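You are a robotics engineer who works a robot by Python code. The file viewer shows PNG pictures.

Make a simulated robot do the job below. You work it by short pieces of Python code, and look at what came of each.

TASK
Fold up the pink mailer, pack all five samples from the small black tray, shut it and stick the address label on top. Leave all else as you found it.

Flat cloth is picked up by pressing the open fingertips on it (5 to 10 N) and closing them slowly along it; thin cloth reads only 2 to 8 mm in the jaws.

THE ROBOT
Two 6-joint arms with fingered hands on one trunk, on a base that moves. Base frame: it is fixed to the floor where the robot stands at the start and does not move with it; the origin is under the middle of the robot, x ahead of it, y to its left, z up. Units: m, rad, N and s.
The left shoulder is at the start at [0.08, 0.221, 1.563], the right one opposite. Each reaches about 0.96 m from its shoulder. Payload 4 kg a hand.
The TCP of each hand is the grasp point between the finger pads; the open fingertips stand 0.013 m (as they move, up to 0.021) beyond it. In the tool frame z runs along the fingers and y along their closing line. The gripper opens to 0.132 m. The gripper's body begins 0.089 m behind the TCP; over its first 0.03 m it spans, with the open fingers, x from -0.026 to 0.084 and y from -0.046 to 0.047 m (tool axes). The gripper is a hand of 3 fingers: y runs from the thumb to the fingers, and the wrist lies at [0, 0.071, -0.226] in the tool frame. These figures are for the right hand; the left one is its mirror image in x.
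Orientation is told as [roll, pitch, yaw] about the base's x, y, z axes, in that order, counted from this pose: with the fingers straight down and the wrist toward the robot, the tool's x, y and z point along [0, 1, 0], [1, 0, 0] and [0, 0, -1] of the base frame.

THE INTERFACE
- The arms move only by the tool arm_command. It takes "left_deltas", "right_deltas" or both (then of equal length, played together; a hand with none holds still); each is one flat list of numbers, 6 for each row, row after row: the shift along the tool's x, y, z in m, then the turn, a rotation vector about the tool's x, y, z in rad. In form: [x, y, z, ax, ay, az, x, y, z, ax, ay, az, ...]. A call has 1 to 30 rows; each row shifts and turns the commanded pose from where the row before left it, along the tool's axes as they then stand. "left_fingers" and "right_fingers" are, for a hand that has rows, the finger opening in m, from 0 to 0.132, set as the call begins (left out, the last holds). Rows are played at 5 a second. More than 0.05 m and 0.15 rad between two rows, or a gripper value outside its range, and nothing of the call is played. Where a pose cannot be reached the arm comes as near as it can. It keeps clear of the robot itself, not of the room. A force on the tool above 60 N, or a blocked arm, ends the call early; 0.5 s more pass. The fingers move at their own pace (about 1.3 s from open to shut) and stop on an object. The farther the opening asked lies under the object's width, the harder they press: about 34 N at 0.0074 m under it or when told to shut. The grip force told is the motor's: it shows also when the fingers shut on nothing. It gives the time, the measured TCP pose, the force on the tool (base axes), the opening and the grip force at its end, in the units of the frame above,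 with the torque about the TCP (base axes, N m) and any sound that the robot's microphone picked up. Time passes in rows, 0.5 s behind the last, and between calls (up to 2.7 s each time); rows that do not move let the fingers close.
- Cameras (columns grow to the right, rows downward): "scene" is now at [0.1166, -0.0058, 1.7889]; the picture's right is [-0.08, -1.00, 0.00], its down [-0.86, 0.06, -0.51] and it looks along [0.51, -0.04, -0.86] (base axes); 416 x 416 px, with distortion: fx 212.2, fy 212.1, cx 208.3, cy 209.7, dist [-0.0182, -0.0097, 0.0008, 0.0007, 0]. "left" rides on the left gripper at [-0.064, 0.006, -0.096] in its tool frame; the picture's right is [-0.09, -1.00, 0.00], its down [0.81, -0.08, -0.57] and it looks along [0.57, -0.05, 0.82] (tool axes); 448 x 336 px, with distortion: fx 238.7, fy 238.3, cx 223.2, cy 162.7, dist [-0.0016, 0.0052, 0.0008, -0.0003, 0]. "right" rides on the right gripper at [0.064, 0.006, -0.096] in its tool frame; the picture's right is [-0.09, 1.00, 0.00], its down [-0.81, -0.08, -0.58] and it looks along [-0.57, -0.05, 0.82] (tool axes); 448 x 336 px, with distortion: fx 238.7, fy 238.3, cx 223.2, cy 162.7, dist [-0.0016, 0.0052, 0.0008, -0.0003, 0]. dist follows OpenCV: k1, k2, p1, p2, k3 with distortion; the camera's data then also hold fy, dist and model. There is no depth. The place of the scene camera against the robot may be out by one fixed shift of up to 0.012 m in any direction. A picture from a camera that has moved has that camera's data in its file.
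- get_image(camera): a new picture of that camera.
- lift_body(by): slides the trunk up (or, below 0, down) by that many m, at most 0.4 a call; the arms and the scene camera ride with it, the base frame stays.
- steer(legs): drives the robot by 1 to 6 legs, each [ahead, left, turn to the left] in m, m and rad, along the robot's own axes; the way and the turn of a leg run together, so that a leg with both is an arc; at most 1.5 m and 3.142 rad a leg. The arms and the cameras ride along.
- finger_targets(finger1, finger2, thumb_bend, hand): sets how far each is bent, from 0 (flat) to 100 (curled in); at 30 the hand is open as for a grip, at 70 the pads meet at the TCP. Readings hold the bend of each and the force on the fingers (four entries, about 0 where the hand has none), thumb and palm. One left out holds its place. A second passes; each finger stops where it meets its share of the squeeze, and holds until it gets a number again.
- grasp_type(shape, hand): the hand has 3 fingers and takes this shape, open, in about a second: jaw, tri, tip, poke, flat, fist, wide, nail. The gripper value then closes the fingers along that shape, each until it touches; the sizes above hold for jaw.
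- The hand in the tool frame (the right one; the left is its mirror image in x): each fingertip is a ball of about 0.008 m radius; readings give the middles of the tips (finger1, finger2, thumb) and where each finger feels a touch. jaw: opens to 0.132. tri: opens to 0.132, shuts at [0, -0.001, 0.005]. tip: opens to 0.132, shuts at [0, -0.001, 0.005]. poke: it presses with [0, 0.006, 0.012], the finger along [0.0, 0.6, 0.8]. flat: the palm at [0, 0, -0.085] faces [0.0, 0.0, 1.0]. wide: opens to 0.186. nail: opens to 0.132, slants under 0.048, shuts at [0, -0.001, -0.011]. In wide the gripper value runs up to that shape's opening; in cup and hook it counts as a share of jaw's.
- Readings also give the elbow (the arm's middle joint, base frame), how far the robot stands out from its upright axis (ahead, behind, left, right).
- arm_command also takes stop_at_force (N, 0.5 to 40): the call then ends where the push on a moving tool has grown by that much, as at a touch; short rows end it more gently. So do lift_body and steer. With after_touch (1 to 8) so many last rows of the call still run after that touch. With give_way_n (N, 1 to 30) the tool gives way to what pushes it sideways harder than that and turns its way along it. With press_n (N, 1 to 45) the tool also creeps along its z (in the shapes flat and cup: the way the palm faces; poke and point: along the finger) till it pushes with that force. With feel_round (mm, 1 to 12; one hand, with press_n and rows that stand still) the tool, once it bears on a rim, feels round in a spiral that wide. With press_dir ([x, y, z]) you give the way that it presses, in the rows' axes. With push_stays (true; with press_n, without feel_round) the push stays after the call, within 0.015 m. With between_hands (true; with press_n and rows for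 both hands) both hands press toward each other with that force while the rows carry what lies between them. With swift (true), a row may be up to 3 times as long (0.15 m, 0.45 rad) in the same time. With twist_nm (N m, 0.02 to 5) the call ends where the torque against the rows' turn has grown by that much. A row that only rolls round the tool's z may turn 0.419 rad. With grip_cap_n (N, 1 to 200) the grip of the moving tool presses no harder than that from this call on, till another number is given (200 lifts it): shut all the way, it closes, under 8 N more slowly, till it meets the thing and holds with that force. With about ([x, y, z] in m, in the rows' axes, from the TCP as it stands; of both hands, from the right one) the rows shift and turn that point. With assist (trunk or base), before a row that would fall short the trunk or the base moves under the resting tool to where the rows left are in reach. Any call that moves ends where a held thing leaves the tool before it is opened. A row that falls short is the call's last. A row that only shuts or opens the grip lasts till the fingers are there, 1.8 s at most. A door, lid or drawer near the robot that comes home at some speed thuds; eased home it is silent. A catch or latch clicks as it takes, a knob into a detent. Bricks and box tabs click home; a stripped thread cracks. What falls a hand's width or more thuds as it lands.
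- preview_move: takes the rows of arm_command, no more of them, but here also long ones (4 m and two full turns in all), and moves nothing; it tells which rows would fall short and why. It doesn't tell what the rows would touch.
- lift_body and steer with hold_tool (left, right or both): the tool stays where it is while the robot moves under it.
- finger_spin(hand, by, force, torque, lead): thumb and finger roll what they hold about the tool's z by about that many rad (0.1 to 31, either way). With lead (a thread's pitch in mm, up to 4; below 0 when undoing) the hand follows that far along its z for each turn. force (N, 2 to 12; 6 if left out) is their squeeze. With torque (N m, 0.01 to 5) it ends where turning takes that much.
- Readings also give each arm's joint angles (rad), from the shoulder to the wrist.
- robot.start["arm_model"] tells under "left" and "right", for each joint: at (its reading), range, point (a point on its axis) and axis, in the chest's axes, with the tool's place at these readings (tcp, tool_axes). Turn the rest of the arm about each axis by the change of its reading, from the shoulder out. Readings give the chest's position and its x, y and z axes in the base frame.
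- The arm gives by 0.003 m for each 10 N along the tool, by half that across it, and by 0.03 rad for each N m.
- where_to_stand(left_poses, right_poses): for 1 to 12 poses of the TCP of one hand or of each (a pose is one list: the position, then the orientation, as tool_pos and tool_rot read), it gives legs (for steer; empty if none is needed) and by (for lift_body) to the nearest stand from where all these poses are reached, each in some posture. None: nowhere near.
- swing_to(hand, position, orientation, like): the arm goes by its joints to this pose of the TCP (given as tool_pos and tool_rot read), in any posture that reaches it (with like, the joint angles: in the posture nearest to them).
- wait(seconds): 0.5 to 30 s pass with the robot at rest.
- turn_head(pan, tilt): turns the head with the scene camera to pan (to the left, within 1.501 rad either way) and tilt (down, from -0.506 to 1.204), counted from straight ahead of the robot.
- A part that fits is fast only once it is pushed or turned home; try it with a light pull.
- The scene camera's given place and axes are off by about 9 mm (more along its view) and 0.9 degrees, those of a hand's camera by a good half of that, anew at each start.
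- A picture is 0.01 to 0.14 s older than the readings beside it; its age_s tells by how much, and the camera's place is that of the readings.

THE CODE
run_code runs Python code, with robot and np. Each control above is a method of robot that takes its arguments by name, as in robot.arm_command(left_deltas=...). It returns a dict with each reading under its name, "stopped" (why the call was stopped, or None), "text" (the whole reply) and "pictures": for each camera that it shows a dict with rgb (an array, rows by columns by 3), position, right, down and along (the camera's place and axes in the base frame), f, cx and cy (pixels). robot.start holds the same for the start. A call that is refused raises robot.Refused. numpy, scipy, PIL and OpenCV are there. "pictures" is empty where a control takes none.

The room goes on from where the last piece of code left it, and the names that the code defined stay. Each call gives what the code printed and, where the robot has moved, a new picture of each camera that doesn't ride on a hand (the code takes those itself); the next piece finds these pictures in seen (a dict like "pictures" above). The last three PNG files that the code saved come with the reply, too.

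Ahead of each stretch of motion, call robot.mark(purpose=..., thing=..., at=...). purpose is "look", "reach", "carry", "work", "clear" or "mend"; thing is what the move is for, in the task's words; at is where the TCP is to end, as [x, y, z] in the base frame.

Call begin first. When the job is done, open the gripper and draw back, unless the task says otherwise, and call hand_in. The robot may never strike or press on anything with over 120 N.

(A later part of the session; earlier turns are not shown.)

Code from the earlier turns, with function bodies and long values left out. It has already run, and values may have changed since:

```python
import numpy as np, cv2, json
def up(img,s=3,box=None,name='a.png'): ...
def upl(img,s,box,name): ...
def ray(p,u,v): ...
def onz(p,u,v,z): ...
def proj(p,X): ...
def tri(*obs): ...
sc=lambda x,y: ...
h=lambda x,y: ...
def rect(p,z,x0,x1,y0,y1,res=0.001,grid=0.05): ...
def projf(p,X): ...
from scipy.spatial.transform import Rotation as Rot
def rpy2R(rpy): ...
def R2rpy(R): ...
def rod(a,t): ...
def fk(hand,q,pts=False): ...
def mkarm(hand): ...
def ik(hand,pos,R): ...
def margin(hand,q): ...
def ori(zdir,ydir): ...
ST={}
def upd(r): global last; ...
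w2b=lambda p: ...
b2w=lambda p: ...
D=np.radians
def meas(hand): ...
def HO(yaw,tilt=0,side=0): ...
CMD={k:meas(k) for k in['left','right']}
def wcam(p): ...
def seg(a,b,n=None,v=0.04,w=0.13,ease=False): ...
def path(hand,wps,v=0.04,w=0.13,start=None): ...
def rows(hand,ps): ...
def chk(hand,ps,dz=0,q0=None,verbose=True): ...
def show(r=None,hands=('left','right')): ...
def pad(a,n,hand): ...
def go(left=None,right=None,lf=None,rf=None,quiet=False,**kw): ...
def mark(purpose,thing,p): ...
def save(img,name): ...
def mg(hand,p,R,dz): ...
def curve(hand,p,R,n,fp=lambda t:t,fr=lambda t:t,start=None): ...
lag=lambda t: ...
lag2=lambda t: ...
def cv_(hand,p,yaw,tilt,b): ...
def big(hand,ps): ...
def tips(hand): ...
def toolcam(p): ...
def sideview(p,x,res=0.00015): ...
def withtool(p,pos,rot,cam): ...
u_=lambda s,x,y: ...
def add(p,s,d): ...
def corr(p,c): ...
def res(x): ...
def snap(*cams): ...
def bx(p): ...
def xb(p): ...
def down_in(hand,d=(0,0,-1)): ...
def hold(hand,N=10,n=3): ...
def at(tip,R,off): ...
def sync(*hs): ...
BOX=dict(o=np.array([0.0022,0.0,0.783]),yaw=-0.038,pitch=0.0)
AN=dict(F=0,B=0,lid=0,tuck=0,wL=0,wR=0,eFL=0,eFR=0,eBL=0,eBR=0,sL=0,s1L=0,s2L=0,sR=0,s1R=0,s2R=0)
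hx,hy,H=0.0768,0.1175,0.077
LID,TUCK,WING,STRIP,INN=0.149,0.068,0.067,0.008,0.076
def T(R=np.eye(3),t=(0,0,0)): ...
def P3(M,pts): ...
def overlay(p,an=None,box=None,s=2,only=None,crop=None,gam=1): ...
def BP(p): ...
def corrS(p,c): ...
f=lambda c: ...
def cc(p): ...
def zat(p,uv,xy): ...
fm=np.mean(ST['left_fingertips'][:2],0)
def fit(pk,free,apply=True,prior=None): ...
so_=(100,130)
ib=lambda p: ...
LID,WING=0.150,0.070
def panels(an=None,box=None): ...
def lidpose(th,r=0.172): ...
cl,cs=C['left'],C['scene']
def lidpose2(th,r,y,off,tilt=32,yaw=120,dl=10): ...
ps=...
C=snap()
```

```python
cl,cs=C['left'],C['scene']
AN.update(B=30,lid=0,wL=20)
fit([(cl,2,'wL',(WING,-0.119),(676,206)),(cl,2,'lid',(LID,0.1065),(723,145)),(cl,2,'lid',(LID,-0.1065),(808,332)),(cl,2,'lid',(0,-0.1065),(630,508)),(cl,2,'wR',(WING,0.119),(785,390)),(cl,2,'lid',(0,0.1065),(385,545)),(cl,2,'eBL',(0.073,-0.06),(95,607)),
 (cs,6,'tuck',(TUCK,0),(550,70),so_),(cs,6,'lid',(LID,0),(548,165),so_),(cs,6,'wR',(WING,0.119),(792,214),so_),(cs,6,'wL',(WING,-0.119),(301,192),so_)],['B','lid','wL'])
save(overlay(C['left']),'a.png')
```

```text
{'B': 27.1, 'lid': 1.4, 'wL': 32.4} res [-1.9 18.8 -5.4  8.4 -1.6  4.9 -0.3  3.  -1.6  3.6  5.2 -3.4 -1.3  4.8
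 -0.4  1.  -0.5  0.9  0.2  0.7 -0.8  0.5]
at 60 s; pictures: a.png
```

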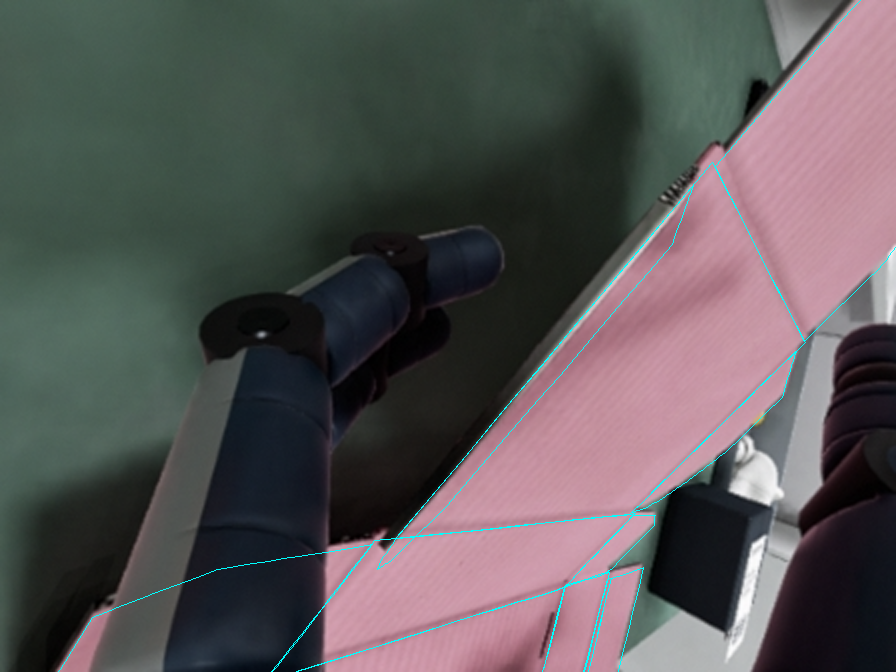

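```python
AN.update(B=27,lid=0,wL=25,wR=0,tuck=0)
MCP=np.array([0.027,-0.092])
def chain(tip,thumb=False):
    """rough joint centres (y,z) for a digit whose tip is at tip=(y,z); y>0 side for fingers"""
    y,z=tip;y=-y if thumb else y
    ks=[-0.002,0.005,0.041,0.064,0.0745,0.097]
    pip=np.array([np.interp(y,ks,[0.036,0.0375,0.050,0.058,0.061,0.064]),np.interp(y,ks,[-0.040,-0.040,-0.044,-0.048,-0.050,-0.055])])
    dip=np.array([np.interp(y,ks,[0.018,0.022,0.049,0.065,0.072,0.083]),np.interp(y,ks,[-0.010,-0.011,-0.015,-0.017,-0.018,-0.027])])
    c=np.array([MCP,pip,dip,[y,z]])
    if thumb:c[:,0]*=-1
    return c
FIST=np.array([MCP,[0.022,-0.040],[-0.004,-0.022],[-0.022,-0.034]])
def handpts(hand,fch,tch):
    s=-1 if hand=='left' else 1;pts=[];nm=[]
    def cap(a,b,r,n_,k=5):
        for t in np.linspace(0,1,k):pts.append(np.r_[np.array(a)*(1-t)+np.array(b)*t,r]);nm.append(n_)
    for x,c,n_ in((0.012*s,fch,'f1'),(-0.012*s,fch,'f2'),(0,tch,'th')):
        for i,(r,q) in enumerate(((0.0095,'p'),(0.009,'m'),(0.008,'d'))):cap((x,*c[i]),(x,*c[i+1]),r,n_+q)
    for z in(-0.108,-0.122):cap((0,-0.02,z),(0,0.02,z),0.026,'palm')
    cap((0,0.005,-0.148),(0,0.071,-0.226),0.044,'wrist',6)
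    cap((s*0.04,0.006,-0.125),(s*0.068,0.006,-0.108),0.019,'cam',3)
    return np.array(pts),nm
def polydist(Q,poly):
    a=poly;b=np.roll(poly,-1,0);e=b-a;d=Q[:,None,:2]-a[None]
    t=np.clip((d*e).sum(2)/(e*e).sum(1),0,1);dd=np.linalg.norm(d-t[...,None]*e,axis=2).min(1)
    cr=e[None,:,0]*d[...,1]-e[None,:,1]*d[...,0];ins=(cr>=0).all(1)|(cr<=0).all(1)
    return np.hypot(np.where(ins,0,dd),Q[:,2])
def clear(hp,pose,an=None,box=None,thr=0.006,skip=(),extra=True):
    pts,nm=hp;Wp=pts[:,:3]@pose[1].T+pose[0];out=[]
    for n,(M,poly) in panels(an,box).items():
        if n in skip:continue
        Q=(Wp-M[:3,3])@M[:3,:3];Q[:,2]+=0.0012;d=polydist(Q,poly)-pts[:,3]-0.0012;i=d.argmin()
        if d[i]<thr:out.append('%s/%s %.0f'%(n,nm[i],d[i]*1000))
    if extra:
        for n,lo,hi in OBST:
            d=np.linalg.norm(np.maximum(np.maximum(np.array(lo)-Wp,Wp-np.array(hi)),0),axis=1)-pts[:,3];i=d.argmin()
            if d[i]<thr:out.append('%s/%s %.0f'%(n,nm[i],d[i]*1000))
    return out
OBST=[('table',(-0.19,-0.5,0.74),(0.47,0.6,0.780)),('shirt',(-0.16,0.293,0.78),(0.13,0.6,0.805)),('otray',(0.135,0.252,0.78),(0.47,0.6,0.805)),('disp',(-0.13,-0.46,0.78),(-0.005,-0.32,0.85)),('tray',(0.03,-0.48,0.78),(0.40,-0.295,0.795))]
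def hh(hpa,pa,hpb,pb):
    A_=hpa[0][:,:3]@pa[1].T+pa[0];B_=hpb[0][:,:3]@pb[1].T+pb[0]
    d=np.linalg.norm(A_[:,None]-B_[None],axis=2)-hpa[0][:,3][:,None]-hpb[0][:,3][None];i,j=np.unravel_index(d.argmin(),d.shape)
    return '%s-%s %.0f'%(hpa[1][i],hpb[1][j],d[i,j]*1000)
def AO(a,f):
    a=np.array(a,float);a/=np.linalg.norm(a);f=np.array(f,float);f-=a*(f@a);f/=np.linalg.norm(f)
    z=0.764*a+0.645*f;y=-0.645*a+0.764*f;return rod([0,0,1],BOX['yaw'])@ori(z,y)
TT=np.array([0,-0.0972,-0.009])
rodL=handpts('left',FIST,chain((-0.0972,-0.009),True))
def rodpose(th,r=0.097,y=0.09,off=0.0125):
    t=D(th);P=BP((hx+r*np.cos(t)+off*np.sin(t),y,r*np.sin(t)-off*np.cos(t)))
    a=(np.interp(th,[30,100,165],[0.22,0.25,0.3]),-0.92,np.interp(th,[30,90,165],[-0.28,-0.25,-0.45]))
    return at(P,AO(a,(1,0,np.interp(th,[30,60],[-0.05,-0.2]))),TT)
for th in[27,40,60,80,100,120,140,155,168]:
    print(th,clear(rodL,rodpose(th),dict(B=th)),mg('left',*rodpose(th),0))
holdR=handpts('right',chain((0.0415,0.005)),chain((-0.0415,0.004),True))
Rh=rod([0,0,1],BOX['yaw'])@HO(-135,0);ph=(BP((0.022,-0.236,0.0132)),Rh)
for th in[27,90,120,140,155,168]:print(th,clear(holdR,ph,dict(B=th)))
print(mg('right',*ph,0))
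```

```text
27 ['lid/thm -5', 'wL/thm -6']  0.41(-0.4)
40 ['lid/thm -5', 'wL/thp -7']  0.37(-0.2)
60 ['lid/thm -5', 'wL/thp -7']  0.32( 0.0)
80 ['lid/thm -4', 'wL/thm -5']  0.28( 0.1)
100 ['lid/thm -3', 'wL/thm -3']  0.24( 0.1)
120 ['lid/thm -0', 'wL/thm -0']  0.22( 0.1)
140 ['lid/thd 2', 'wL/thm 4']  0.21( 0.1)
155 ['lid/thd 2']  0.22( 0.1)
168 ['lid/thd 2']  0.24( 0.0)
27 ['s1R/thd 2', 's2R/f1d 0', 'table/f1d 3']
90 ['s1R/thd 2', 's2R/f1d 0', 'table/f1d 3']
120 ['eBR/thm 2', 's1R/thd 2', 's2R/f1d 0', 'table/f1d 3']
140 ['eBR/thm 5', 's1R/thd 2', 's2R/f1d 0', 'table/f1d 3']
155 ['s1R/thd 2', 's2R/f1d 0', 'table/f1d 3']
168 ['s1R/thd 2', 's2R/f1d 0', 'table/f1d 3']
 0.59( 2.4)
at 60 s; pictures: none, as the robot has not moved
```

```python
sync()
hookL=handpts('left',chain((0.005,0.003)),chain((-0.0972,-0.009),True))
st=rodpose(24,r=0.094,y=0.20,off=0.0);st=(st[0]+[0,0,0.03],st[1])
p0,Rc=CMD['left']
mid=(p0+[-0.015,0.085,0.008],Rc)
pl=path('left',[mid+(3,),st+(6,)]);chk('left',pl);print(big('left',pl))
for p in pl:print(clear(hookL,p),ib(p[0]+p[1]@TT).round(3))
pin=path('left',[rodpose(25,r=0.095,y=0.15,off=0.013)+(3,),rodpose(25,r=0.096,y=0.09,off=0.016)+(3,)],start=st)
for p in pin:print('in',clear(rodL,p))
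pr=path('right',[(CMD['right'][0]+[0,-0.008,0.028],None,2),(ph[0]+[0,0.01,0.025],ph[1],6),(ph[0]+[0,0,0.006],ph[1],1)]);chk('right',pr);print(big('right',pr))
for p in pr:print(clear(holdR,p))
```

```text
left n 9 min margin -9.00 at 8 max step 0.32 q end [ 0.45  0.68  0.    0.6   1.28 -1.75 -0.16]
(np.float64(0.029), np.float64(0.231))
[] [0.229 0.105 0.148]
[] [0.222 0.133 0.151]
[] [0.216 0.161 0.153]
[] [0.202 0.16  0.147]
[] [0.189 0.161 0.136]
[] [0.177 0.166 0.122]
[] [0.169 0.174 0.106]
[] [0.164 0.186 0.087]
[] [0.163 0.2   0.068]
in []
in []
in []
in []
in ['eBL/thp 5']
in ['eBL/thp 4', 'lid/thm 1', 'wL/thm 0']
right n 9 min margin 0.53 at 7 max step 0.13 q end [ 0.05 -0.06  0.    1.95  0.47 -1.36  2.42]
(np.float64(0.029), np.float64(0.099))
['base/f1d -8', 'table/f2d -8']
['base/f2d 4']
[]
[]
[]
[]
[]
[]
[]
at 60 s; pictures: none, as the robot has not moved
```

```python
st=at(BP((0.152,0.185,0.062)),AO((0.42,-0.86,-0.3),(1,0,-0.25)),TT)
mid=(p0+[-0.02,0.075,0.008],Rc@Rot.from_rotvec(0.15*Rot.from_matrix(Rc.T@st[1]).as_rotvec()).as_matrix())
def tpath(a,b,n,off,bulge=(0,0,0)):
    pa=a[0]+a[1]@off;pb=b[0]+b[1]@off;rv=Rot.from_matrix(a[1].T@b[1]).as_rotvec();o=[]
    for t in np.arange(1,n+1)/n:
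        R=a[1]@Rot.from_rotvec(rv*t).as_matrix();o.append(at(pa+(pb-pa)*t+np.array(bulge)*np.sin(np.pi*t),R,off))
    return o
pl=path('left',[mid+(3,)])+tpath(mid,st,8,TT,(0,0.012,0));ml,_=chk('left',pl);print(big('left',pl))
cl_=[clear(hookL,p) for p in pl];print(cl_)
pin=tpath(st,rodpose(25,r=0.096,y=0.09,off=0.016),5,TT,(0.002,0,-0.003));print([clear(rodL,p) for p in pin]);chk('left',pl+pin)
pr=path('right',[(CMD['right'][0]+[0,-0.008,0.022],None,2),(ph[0]+[0,0.01,0.022],ph[1],8)])
tx=robot.preview_move(left_deltas=rows('left',pl+pin))['text'];print(tx[:200])
if 'fall short' not in tx and not any(cl_):
    mark('reach','pink mailer back wall',pin[-1][0])
    go(pl,pr)
    r=upd(robot.finger_targets(finger1=100,finger2=100,thumb_bend=8,hand='left'));print(ST['left_fingertips'],ST['left_bend'])
    C=snap();save(overlay(C['left']),'a.png');save(overlay(C['scene'],s=6,crop=(100,130,310,290)),'c.png');save(sideview(C['left'],-0.0205),'b.png')
```

```text
left n 11 min margin 0.38 at 10 max step 0.15 q end [ 0.46  0.43  0.    1.02  1.26 -1.62 -0.03]
(np.float64(0.026), np.float64(0.125))
[[], [], [], [], [], [], [], [], [], [], []]
[[], ['wL/thd 5'], ['wL/thm 4'], ['lid/thd 3', 'wL/thm 3'], ['eBL/thp 4', 'lid/thm 1', 'wL/thm 0']]
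left n 16 min margin 0.38 at 10 max step 0.15 q end [ 0.28  0.66  0.    0.5   1.25 -1.57 -0.46]
every row is in reach
left fingertips at the last pose, as now bent (base frame): [[0.767, 0.256, 0.837], [0.778, 0.265, 0.815], [0.677, 0.216, 0.808]]
left W [0.0657 0.2538 0.8515] err [-0.5 -0.2 -0.6] 0.002 F [-1.1 -0.3  0. ] open 0.0876 grip 0.0 ff [0.0, 0.0, 0.0, 0.1, 0.1, 0.0]
right W [-0.144  -0.2292  0.8136] err [-0.4  0.4 -4.1] 0.020 F [0.5 0.2 0.1] open 0.0001 grip 24.0 ff [0.0, 0.1, 0.1, 0.0, 0.1, 0.0]
  > left joints allow a turn about the tool's z of: [3.142, -2.793]
  > right joints allow a turn about the tool's z of: [0.349, -1.047]
t 62.6
[[-0.0123, -0.0234, -0.0326], [0.012, -0.0226, -0.0282], [0.0001, -0.0972, -0.009]] [94.0, 92.0, 12.0]
at 64 s; pictures: scene, a.png, c.png, b.png
```

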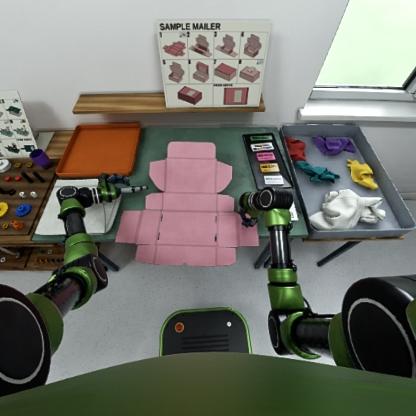

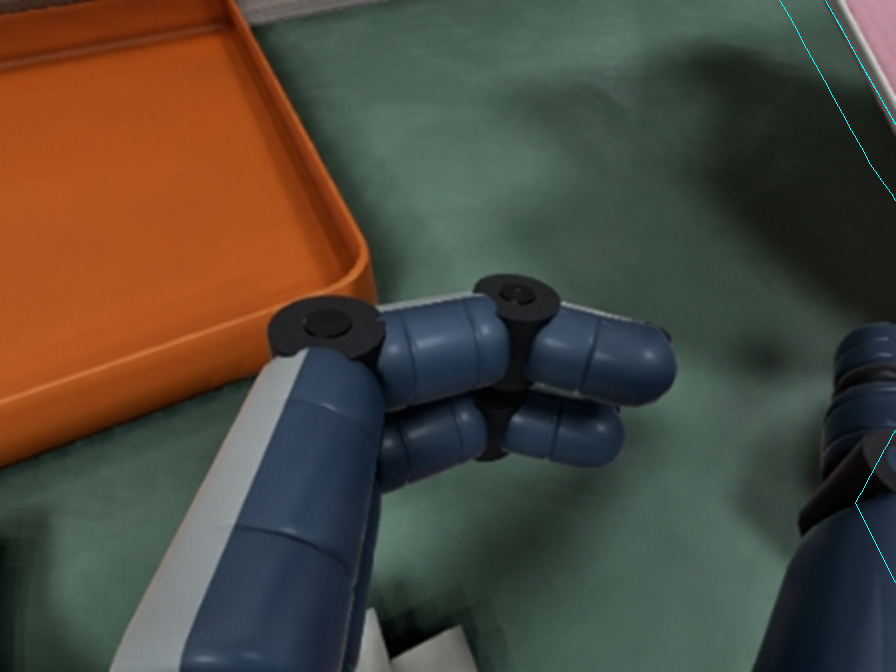

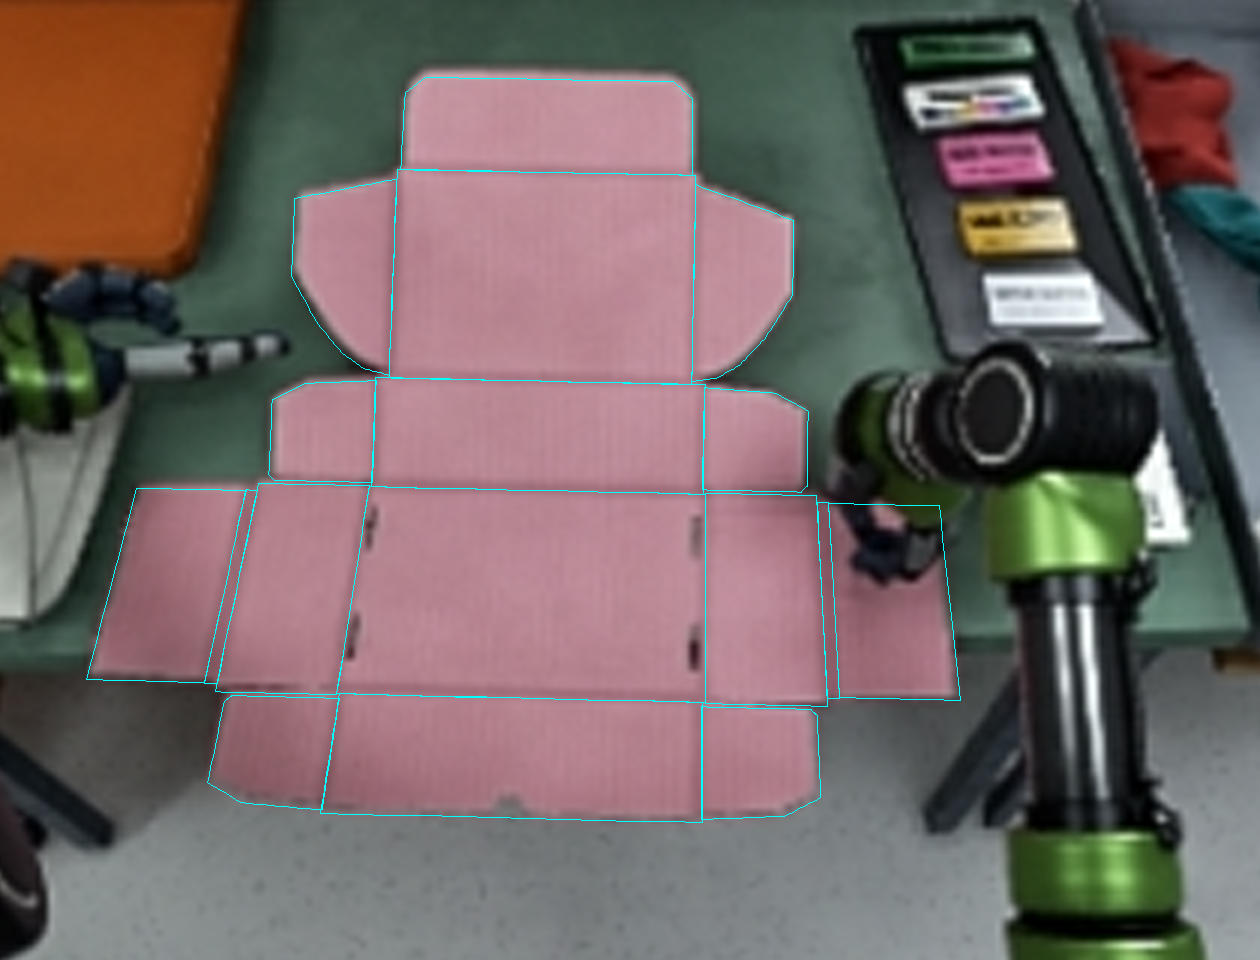

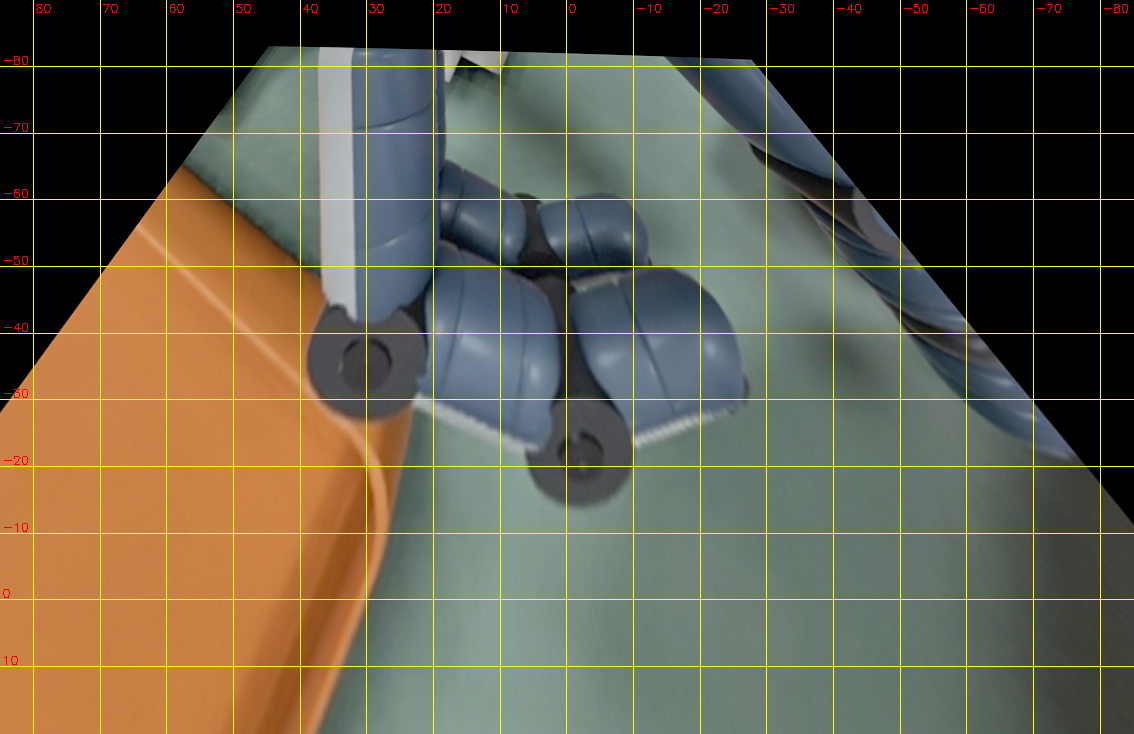

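```python
FIST=np.array([MCP,[0.030,-0.038],[-0.003,-0.025],[-0.021,-0.038]]);rodL=handpts('left',FIST,chain((-0.0972,-0.009),True))
sync('right')
pr=path('right',[(ph[0]+[0,0,0.012],ph[1],2),(ph[0]+[0,0,0.003],ph[1],3)])
go(pin,pr,rf=0.066,quiet=True)
mark('work','pink mailer',ph[0])
hold('right',26,5);print(ib(tips('right')).round(4),ib(tips('left')).round(4))
ps=[rodpose(t,off=0.015) for t in np.linspace(33,95,7)];chk('left',ps)
mark('work','pink mailer back wall',ps[-1][0])
go(ps);print(ST['left_touch'],ib(tips('left'))[2])
AN.update(B=95)
C=snap();save(overlay(C['left']),'a.png');save(overlay(C['scene'],s=6,crop=(100,130,310,290)),'c.png');save(overlay(C['right']),'b.png')
```

```text
left W [0.0954 0.1425 0.8241] err [-0.8  0.8 -1.7] 0.004 F [ 0.4 -0.3  0.2] open 0.0688 grip 0.1 ff [0.0, 0.0, 0.0, 0.0, 0.0, 0.0]
right W [-0.141  -0.2392  0.7982] err [ 2.6  0.4 -0.5] 0.011 F [-2.7 -0.7 26.6] open 0.0656 grip 0.1 ff [5.8, 14.6, 0.1, 0.0, 6.5, 0.1]
  > right joints allow a turn about the tool's z of: [0.524, -1.047]
t 69.2
[[ 0.0038 -0.2737  0.0114]
 [-0.0135 -0.2572  0.0116]
 [ 0.0539 -0.2059  0.0106]] [[0.1881 0.1649 0.058 ]
 [0.1866 0.1723 0.0353]
 [0.1697 0.0909 0.0238]]
left n 7 min margin 0.25 at 6 max step 0.17 q end [ 0.35  0.24  0.    1.37  1.3  -1.75  0.12]
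left W [0.0049 0.1542 0.8861] err [-0.9  1.6  0.6] 0.005 F [ 3.  -0.2 -0.3] open 0.0691 grip 1.1 ff [0.1, 0.0, 0.0, 0.0, 2.7, 0.0]
right W [-0.141  -0.2395  0.7984] err [-0.  -0.3  0.2] 0.005 F [-3.8 -1.  25.7] open 0.0673 grip 0.1 ff [4.5, 15.1, 0.0, 0.1, 6.3, 0.1]
  > left joints allow a turn about the tool's z of: [3.142, -2.618]
t 71.2
[None, None, [0.0039, -0.0919, -0.0315]] [0.08089484 0.09176599 0.09899814]
at 71 s; pictures: scene, a.png, c.png, b.png
```

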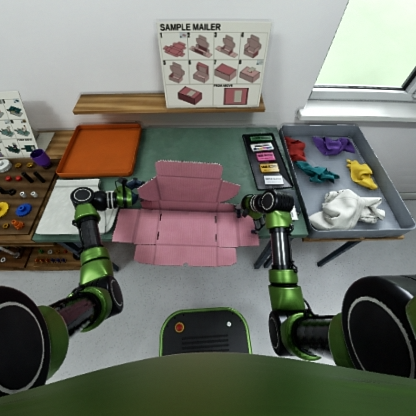

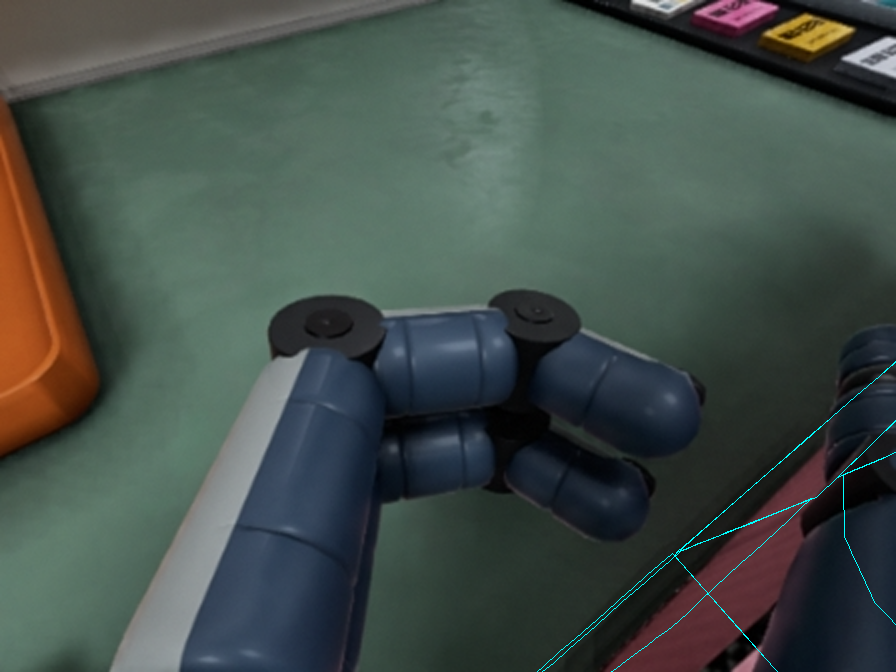

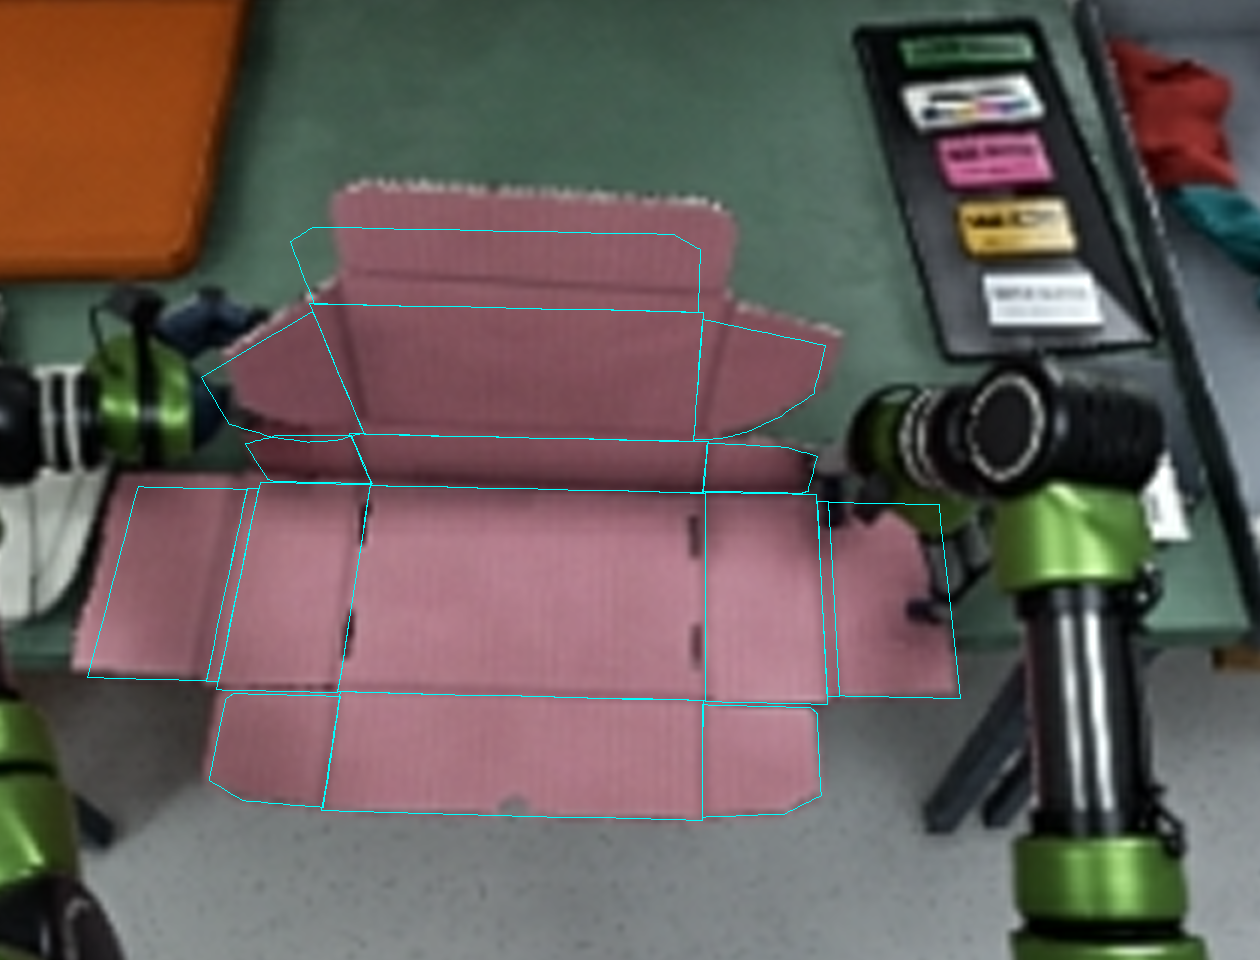

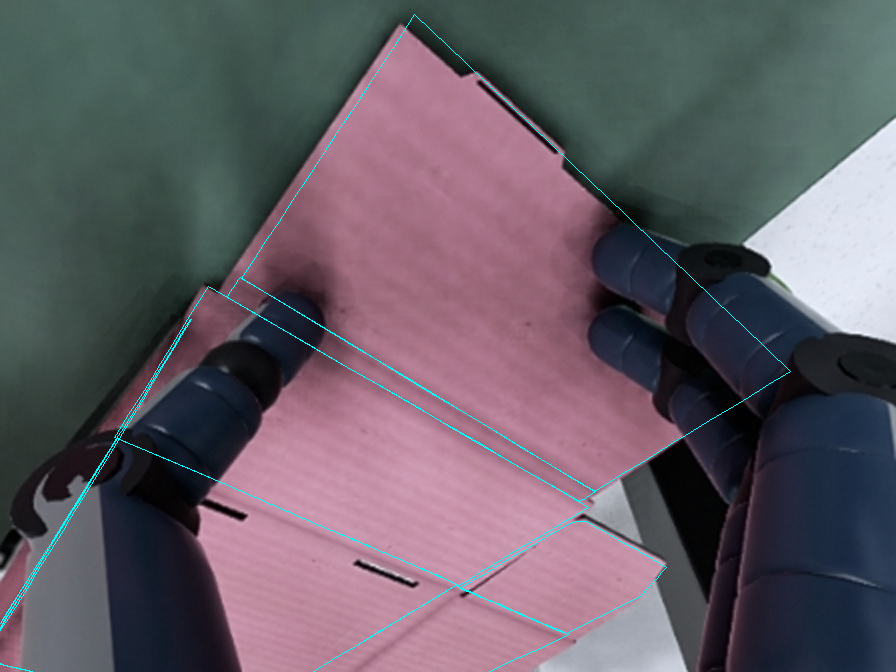

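```python
ps=[rodpose(t,off=0.014,r=0.094) for t in np.linspace(104,130,4)];chk('left',ps)
mark('work','pink mailer back wall',ps[-1][0])
go(ps);print(ST['left_touch'],ib(tips('left'))[2])
AN.update(B=130)
C=snap();save(overlay(C['left']),'a.png');save(overlay(C['scene'],s=6,crop=(100,130,310,290)),'c.png');save(overlay(C['right']),'b.png')
```

```text
left n 4 min margin 0.22 at 3 max step 0.06 q end [ 0.39  0.08  0.    1.59  1.23 -1.79  0.12]
left W [-0.0519  0.1559  0.8768] err [-0.5 -0.6  0.7] 0.005 F [ 1.  -0.5  1.9] open 0.0699 grip 1.2 ff [0.0, 0.0, 0.1, 0.1, 2.0, 0.0]
right W [-0.1406 -0.2393  0.7984] err [ 0.3 -0.1  0.2] 0.010 F [-1.7 -1.  25.8] open 0.0669 grip 0.1 ff [5.6, 12.1, 0.0, 0.1, 8.1, 0.0]
  > left joints allow a turn about the tool's z of: [2.967, -2.793]
t 72.6
[None, None, [0.006, -0.089, -0.0366]] [0.02419887 0.08936497 0.08210175]
at 73 s; pictures: scene, a.png, c.png, b.png
```

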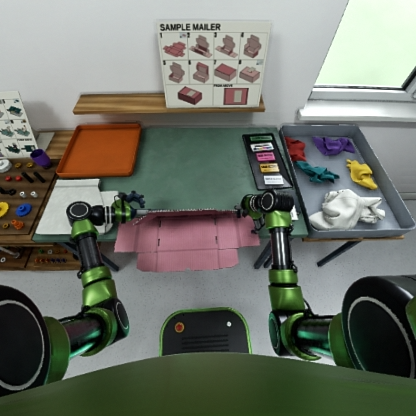

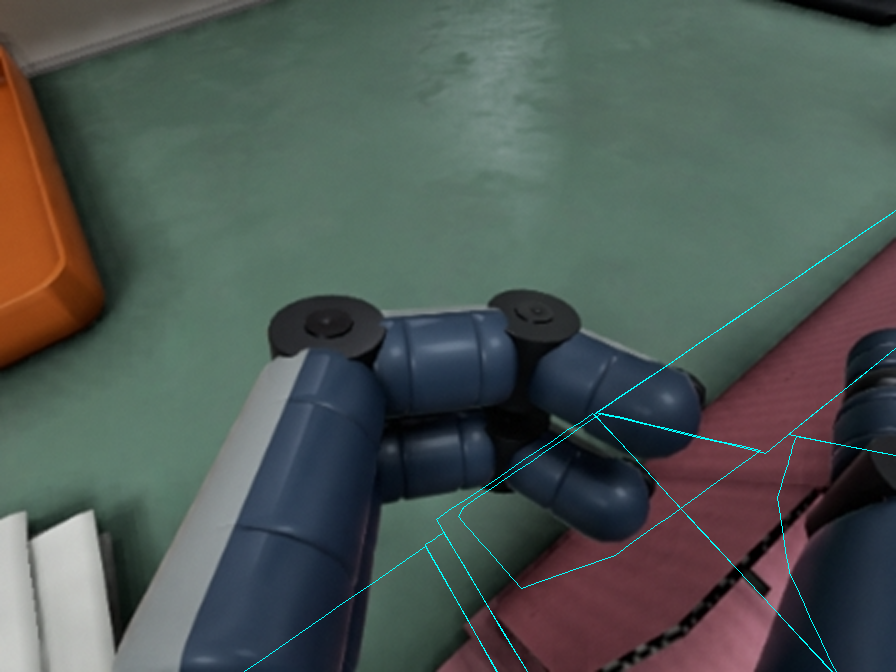

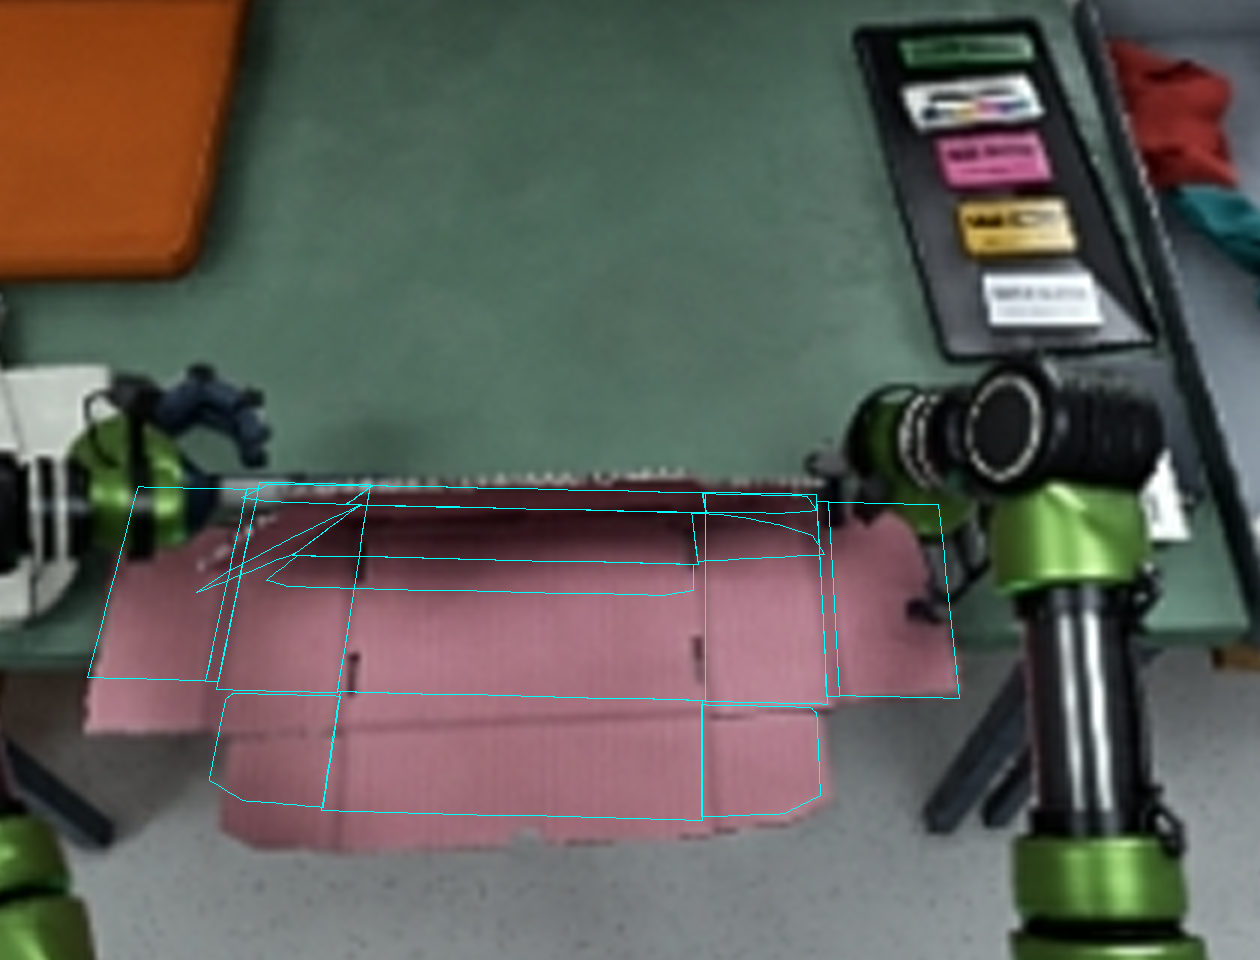

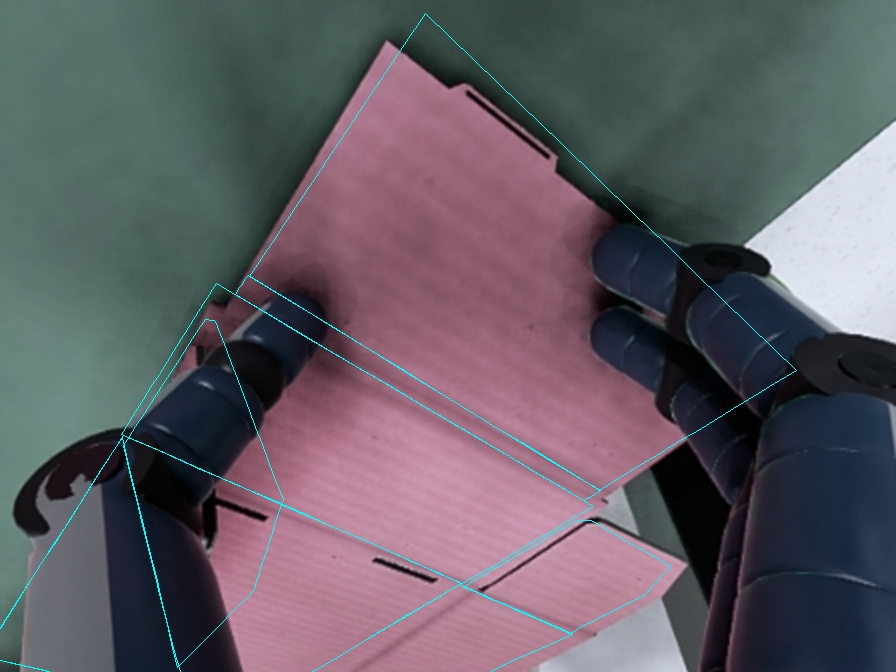

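```python
cl,cs,cr=C['left'],C['scene'],C['right']
AN.update(B=117)
fit([(cr,2,'s2R',(INN+0.001,0.0715),(387,40)),(cr,2,'base',(-hx,-hy),(478,590)),(cr,2,'base',(-0.056,-0.1118),(436,580)),(cr,2,'base',(-0.025,-0.1118),(374,561)),(cr,2,'base',(0.025,-0.1118),(266,518)),(cr,2,'eFR',(0.073,-0.06),(686,566)),
(cs,6,'s2L',(INN,0.0715),(84,733),so_),(cs,6,'base',(-hx,hy),(345,728),so_),(cs,6,'base',(-hx,-hy),(708,714),so_),(cs,6,'F',(0.067,0),(526,829),so_),(cs,6,'tuck',(TUCK,0),(500,479),so_)],['ox','oy','yaw','B'])
print(ib(tips('left'))[2],ib(tips('right')))
save(overlay(C['left']),'a.png');save(overlay(C['scene'],s=6,crop=(100,130,310,290)),'c.png')
for th in[125,135,145,150]:print(th,clear(rodL,rodpose(th,r=0.092),dict(B=th)),clear(holdR,meas('right'),dict(B=th)))
```

```text
{'ox': -166.7, 'oy': 1.4, 'yaw': 0.3, 'B': 116.9} res [-0.   0.9 -0.1 -1.5 -1.  -0.9  0.7 -2.4  0.9 -1.   0.3 -1.6 -0.9 -0.2
 -1.5  0.1 -0.  -0.3 -0.6 -0.5 -3.8  0.1]
[0.04723483 0.08320022 0.08210175] [[ 0.00318433 -0.27634871  0.01125699]
 [-0.01466617 -0.25929088  0.01126859]
 [ 0.05638148 -0.21299571  0.01223134]]
125 ['lid/thm 1', 'wL/thm 1'] ['s2R/f2d 3', 'table/f2d 5']
135 ['lid/thd 2', 'wL/thm 3'] ['s2R/f2d 3', 'table/f2d 5']
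145 ['lid/thd 2', 'wL/thm 5'] ['s2R/f2d 3', 'table/f2d 5']
150 ['lid/thd 2', 'wL/thd 6'] ['s2R/f2d 3', 'table/f2d 5']
at 73 s; pictures: a.png, c.png
```

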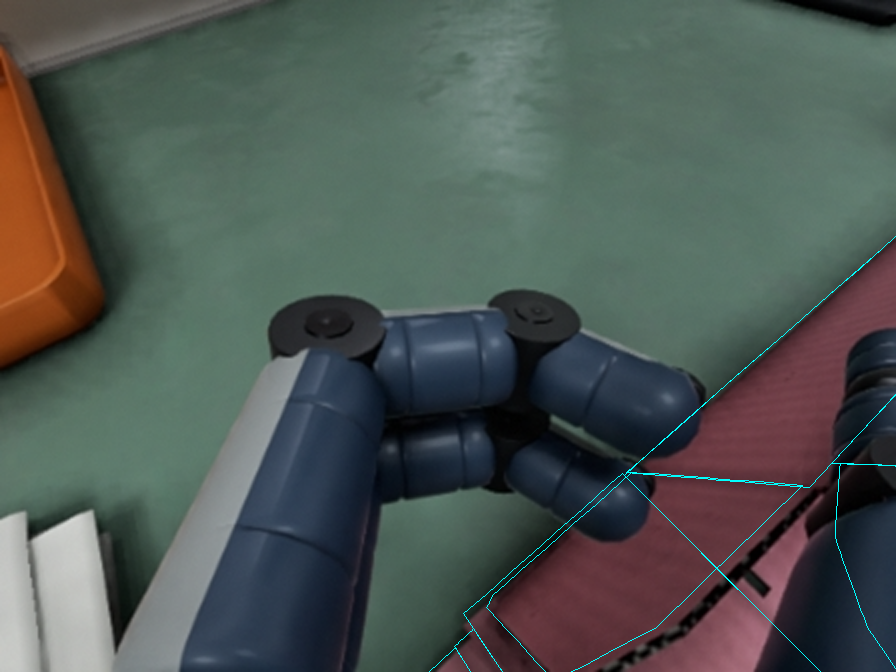

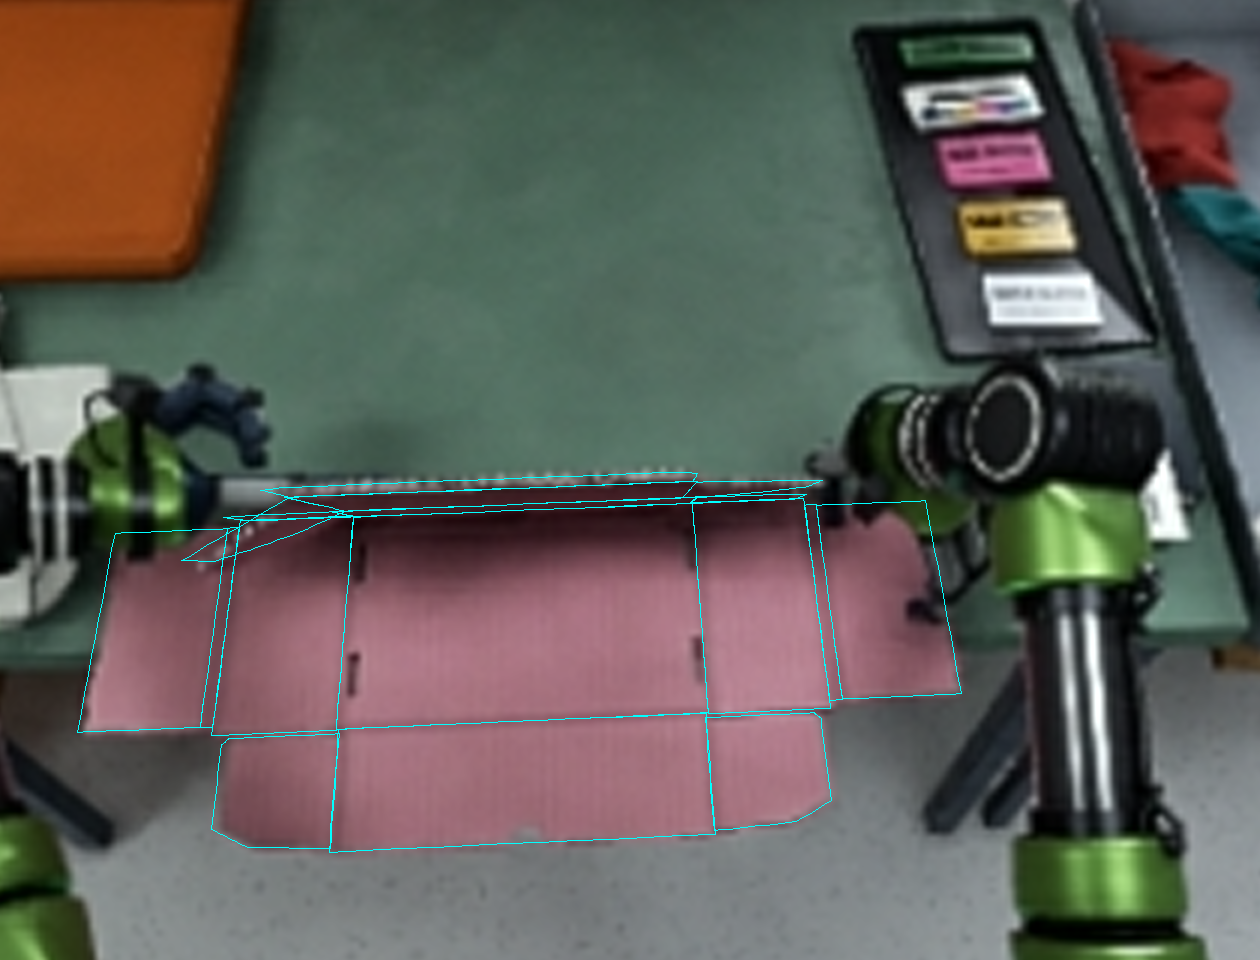

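```python
def rodpose3(th,r,az,y=0.082,off=0.0115):
    t=D(th);P=BP((hx+r*np.cos(t)+off*np.sin(t),y,r*np.sin(t)-off*np.cos(t)))
    return at(P,AO((0.22,-0.92,az),(1,0,-0.2)),TT)
ps=[rodpose3(t,r,az) for t,r,az in[(123,0.084,-0.4),(130,0.080,-0.45),(137,0.077,-0.5),(143,0.074,-0.53),(148,0.072,-0.55)]]
print([clear(rodL,p,dict(B=t)) for p,t in zip(ps,(123,130,137,143,148))]);chk('left',ps);print(big('left',ps))
mark('work','pink mailer back wall',ps[-1][0])
go(ps);print(ST['left_touch'],ib(tips('left'))[2])
AN.update(B=148)
C=snap();save(overlay(C['left']),'a.png');save(overlay(C['scene'],s=6,crop=(100,150,310,320)),'c.png');save(overlay(C['right']),'b.png')
```

```text
[['B/thd 3', 'lid/thm 0', 'wL/thm 0'], ['B/thd 2', 'lid/thd 1', 'wL/thm 3'], ['B/thd 1', 'lid/thd 1', 'wL/thm 5'], ['B/thd 1', 'lid/thd 2'], ['B/thd 1', 'lid/thd 2']]
left n 5 min margin 0.23 at 2 max step 0.05 q end [ 0.37 -0.01  0.    1.73  1.06 -1.77  0.11]
(np.float64(0.011), np.float64(0.048))
left W [-0.0793  0.1538  0.86  ] err [0.5 2.  5.5] 0.038 F [ 4.6  0.4 13.8] open 0.0683 grip 6.7 ff [0.1, 0.0, 0.1, 0.0, 13.2, 0.0]
right W [-0.1406 -0.2394  0.7983] err [ 0.4 -0.2  0.1] 0.006 F [-1.   1.  26.1] open 0.066 grip 0.1 ff [6.7, 13.7, 0.1, 0.1, 5.1, 0.0]
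  > left joints allow a turn about the tool's z of: [2.967, -2.793]
t 74.2
[None, None, [0.0051, -0.1071, -0.0052]] [0.02274795 0.08355278 0.05694172]
at 74 s; pictures: scene, a.png, c.png, b.png
```

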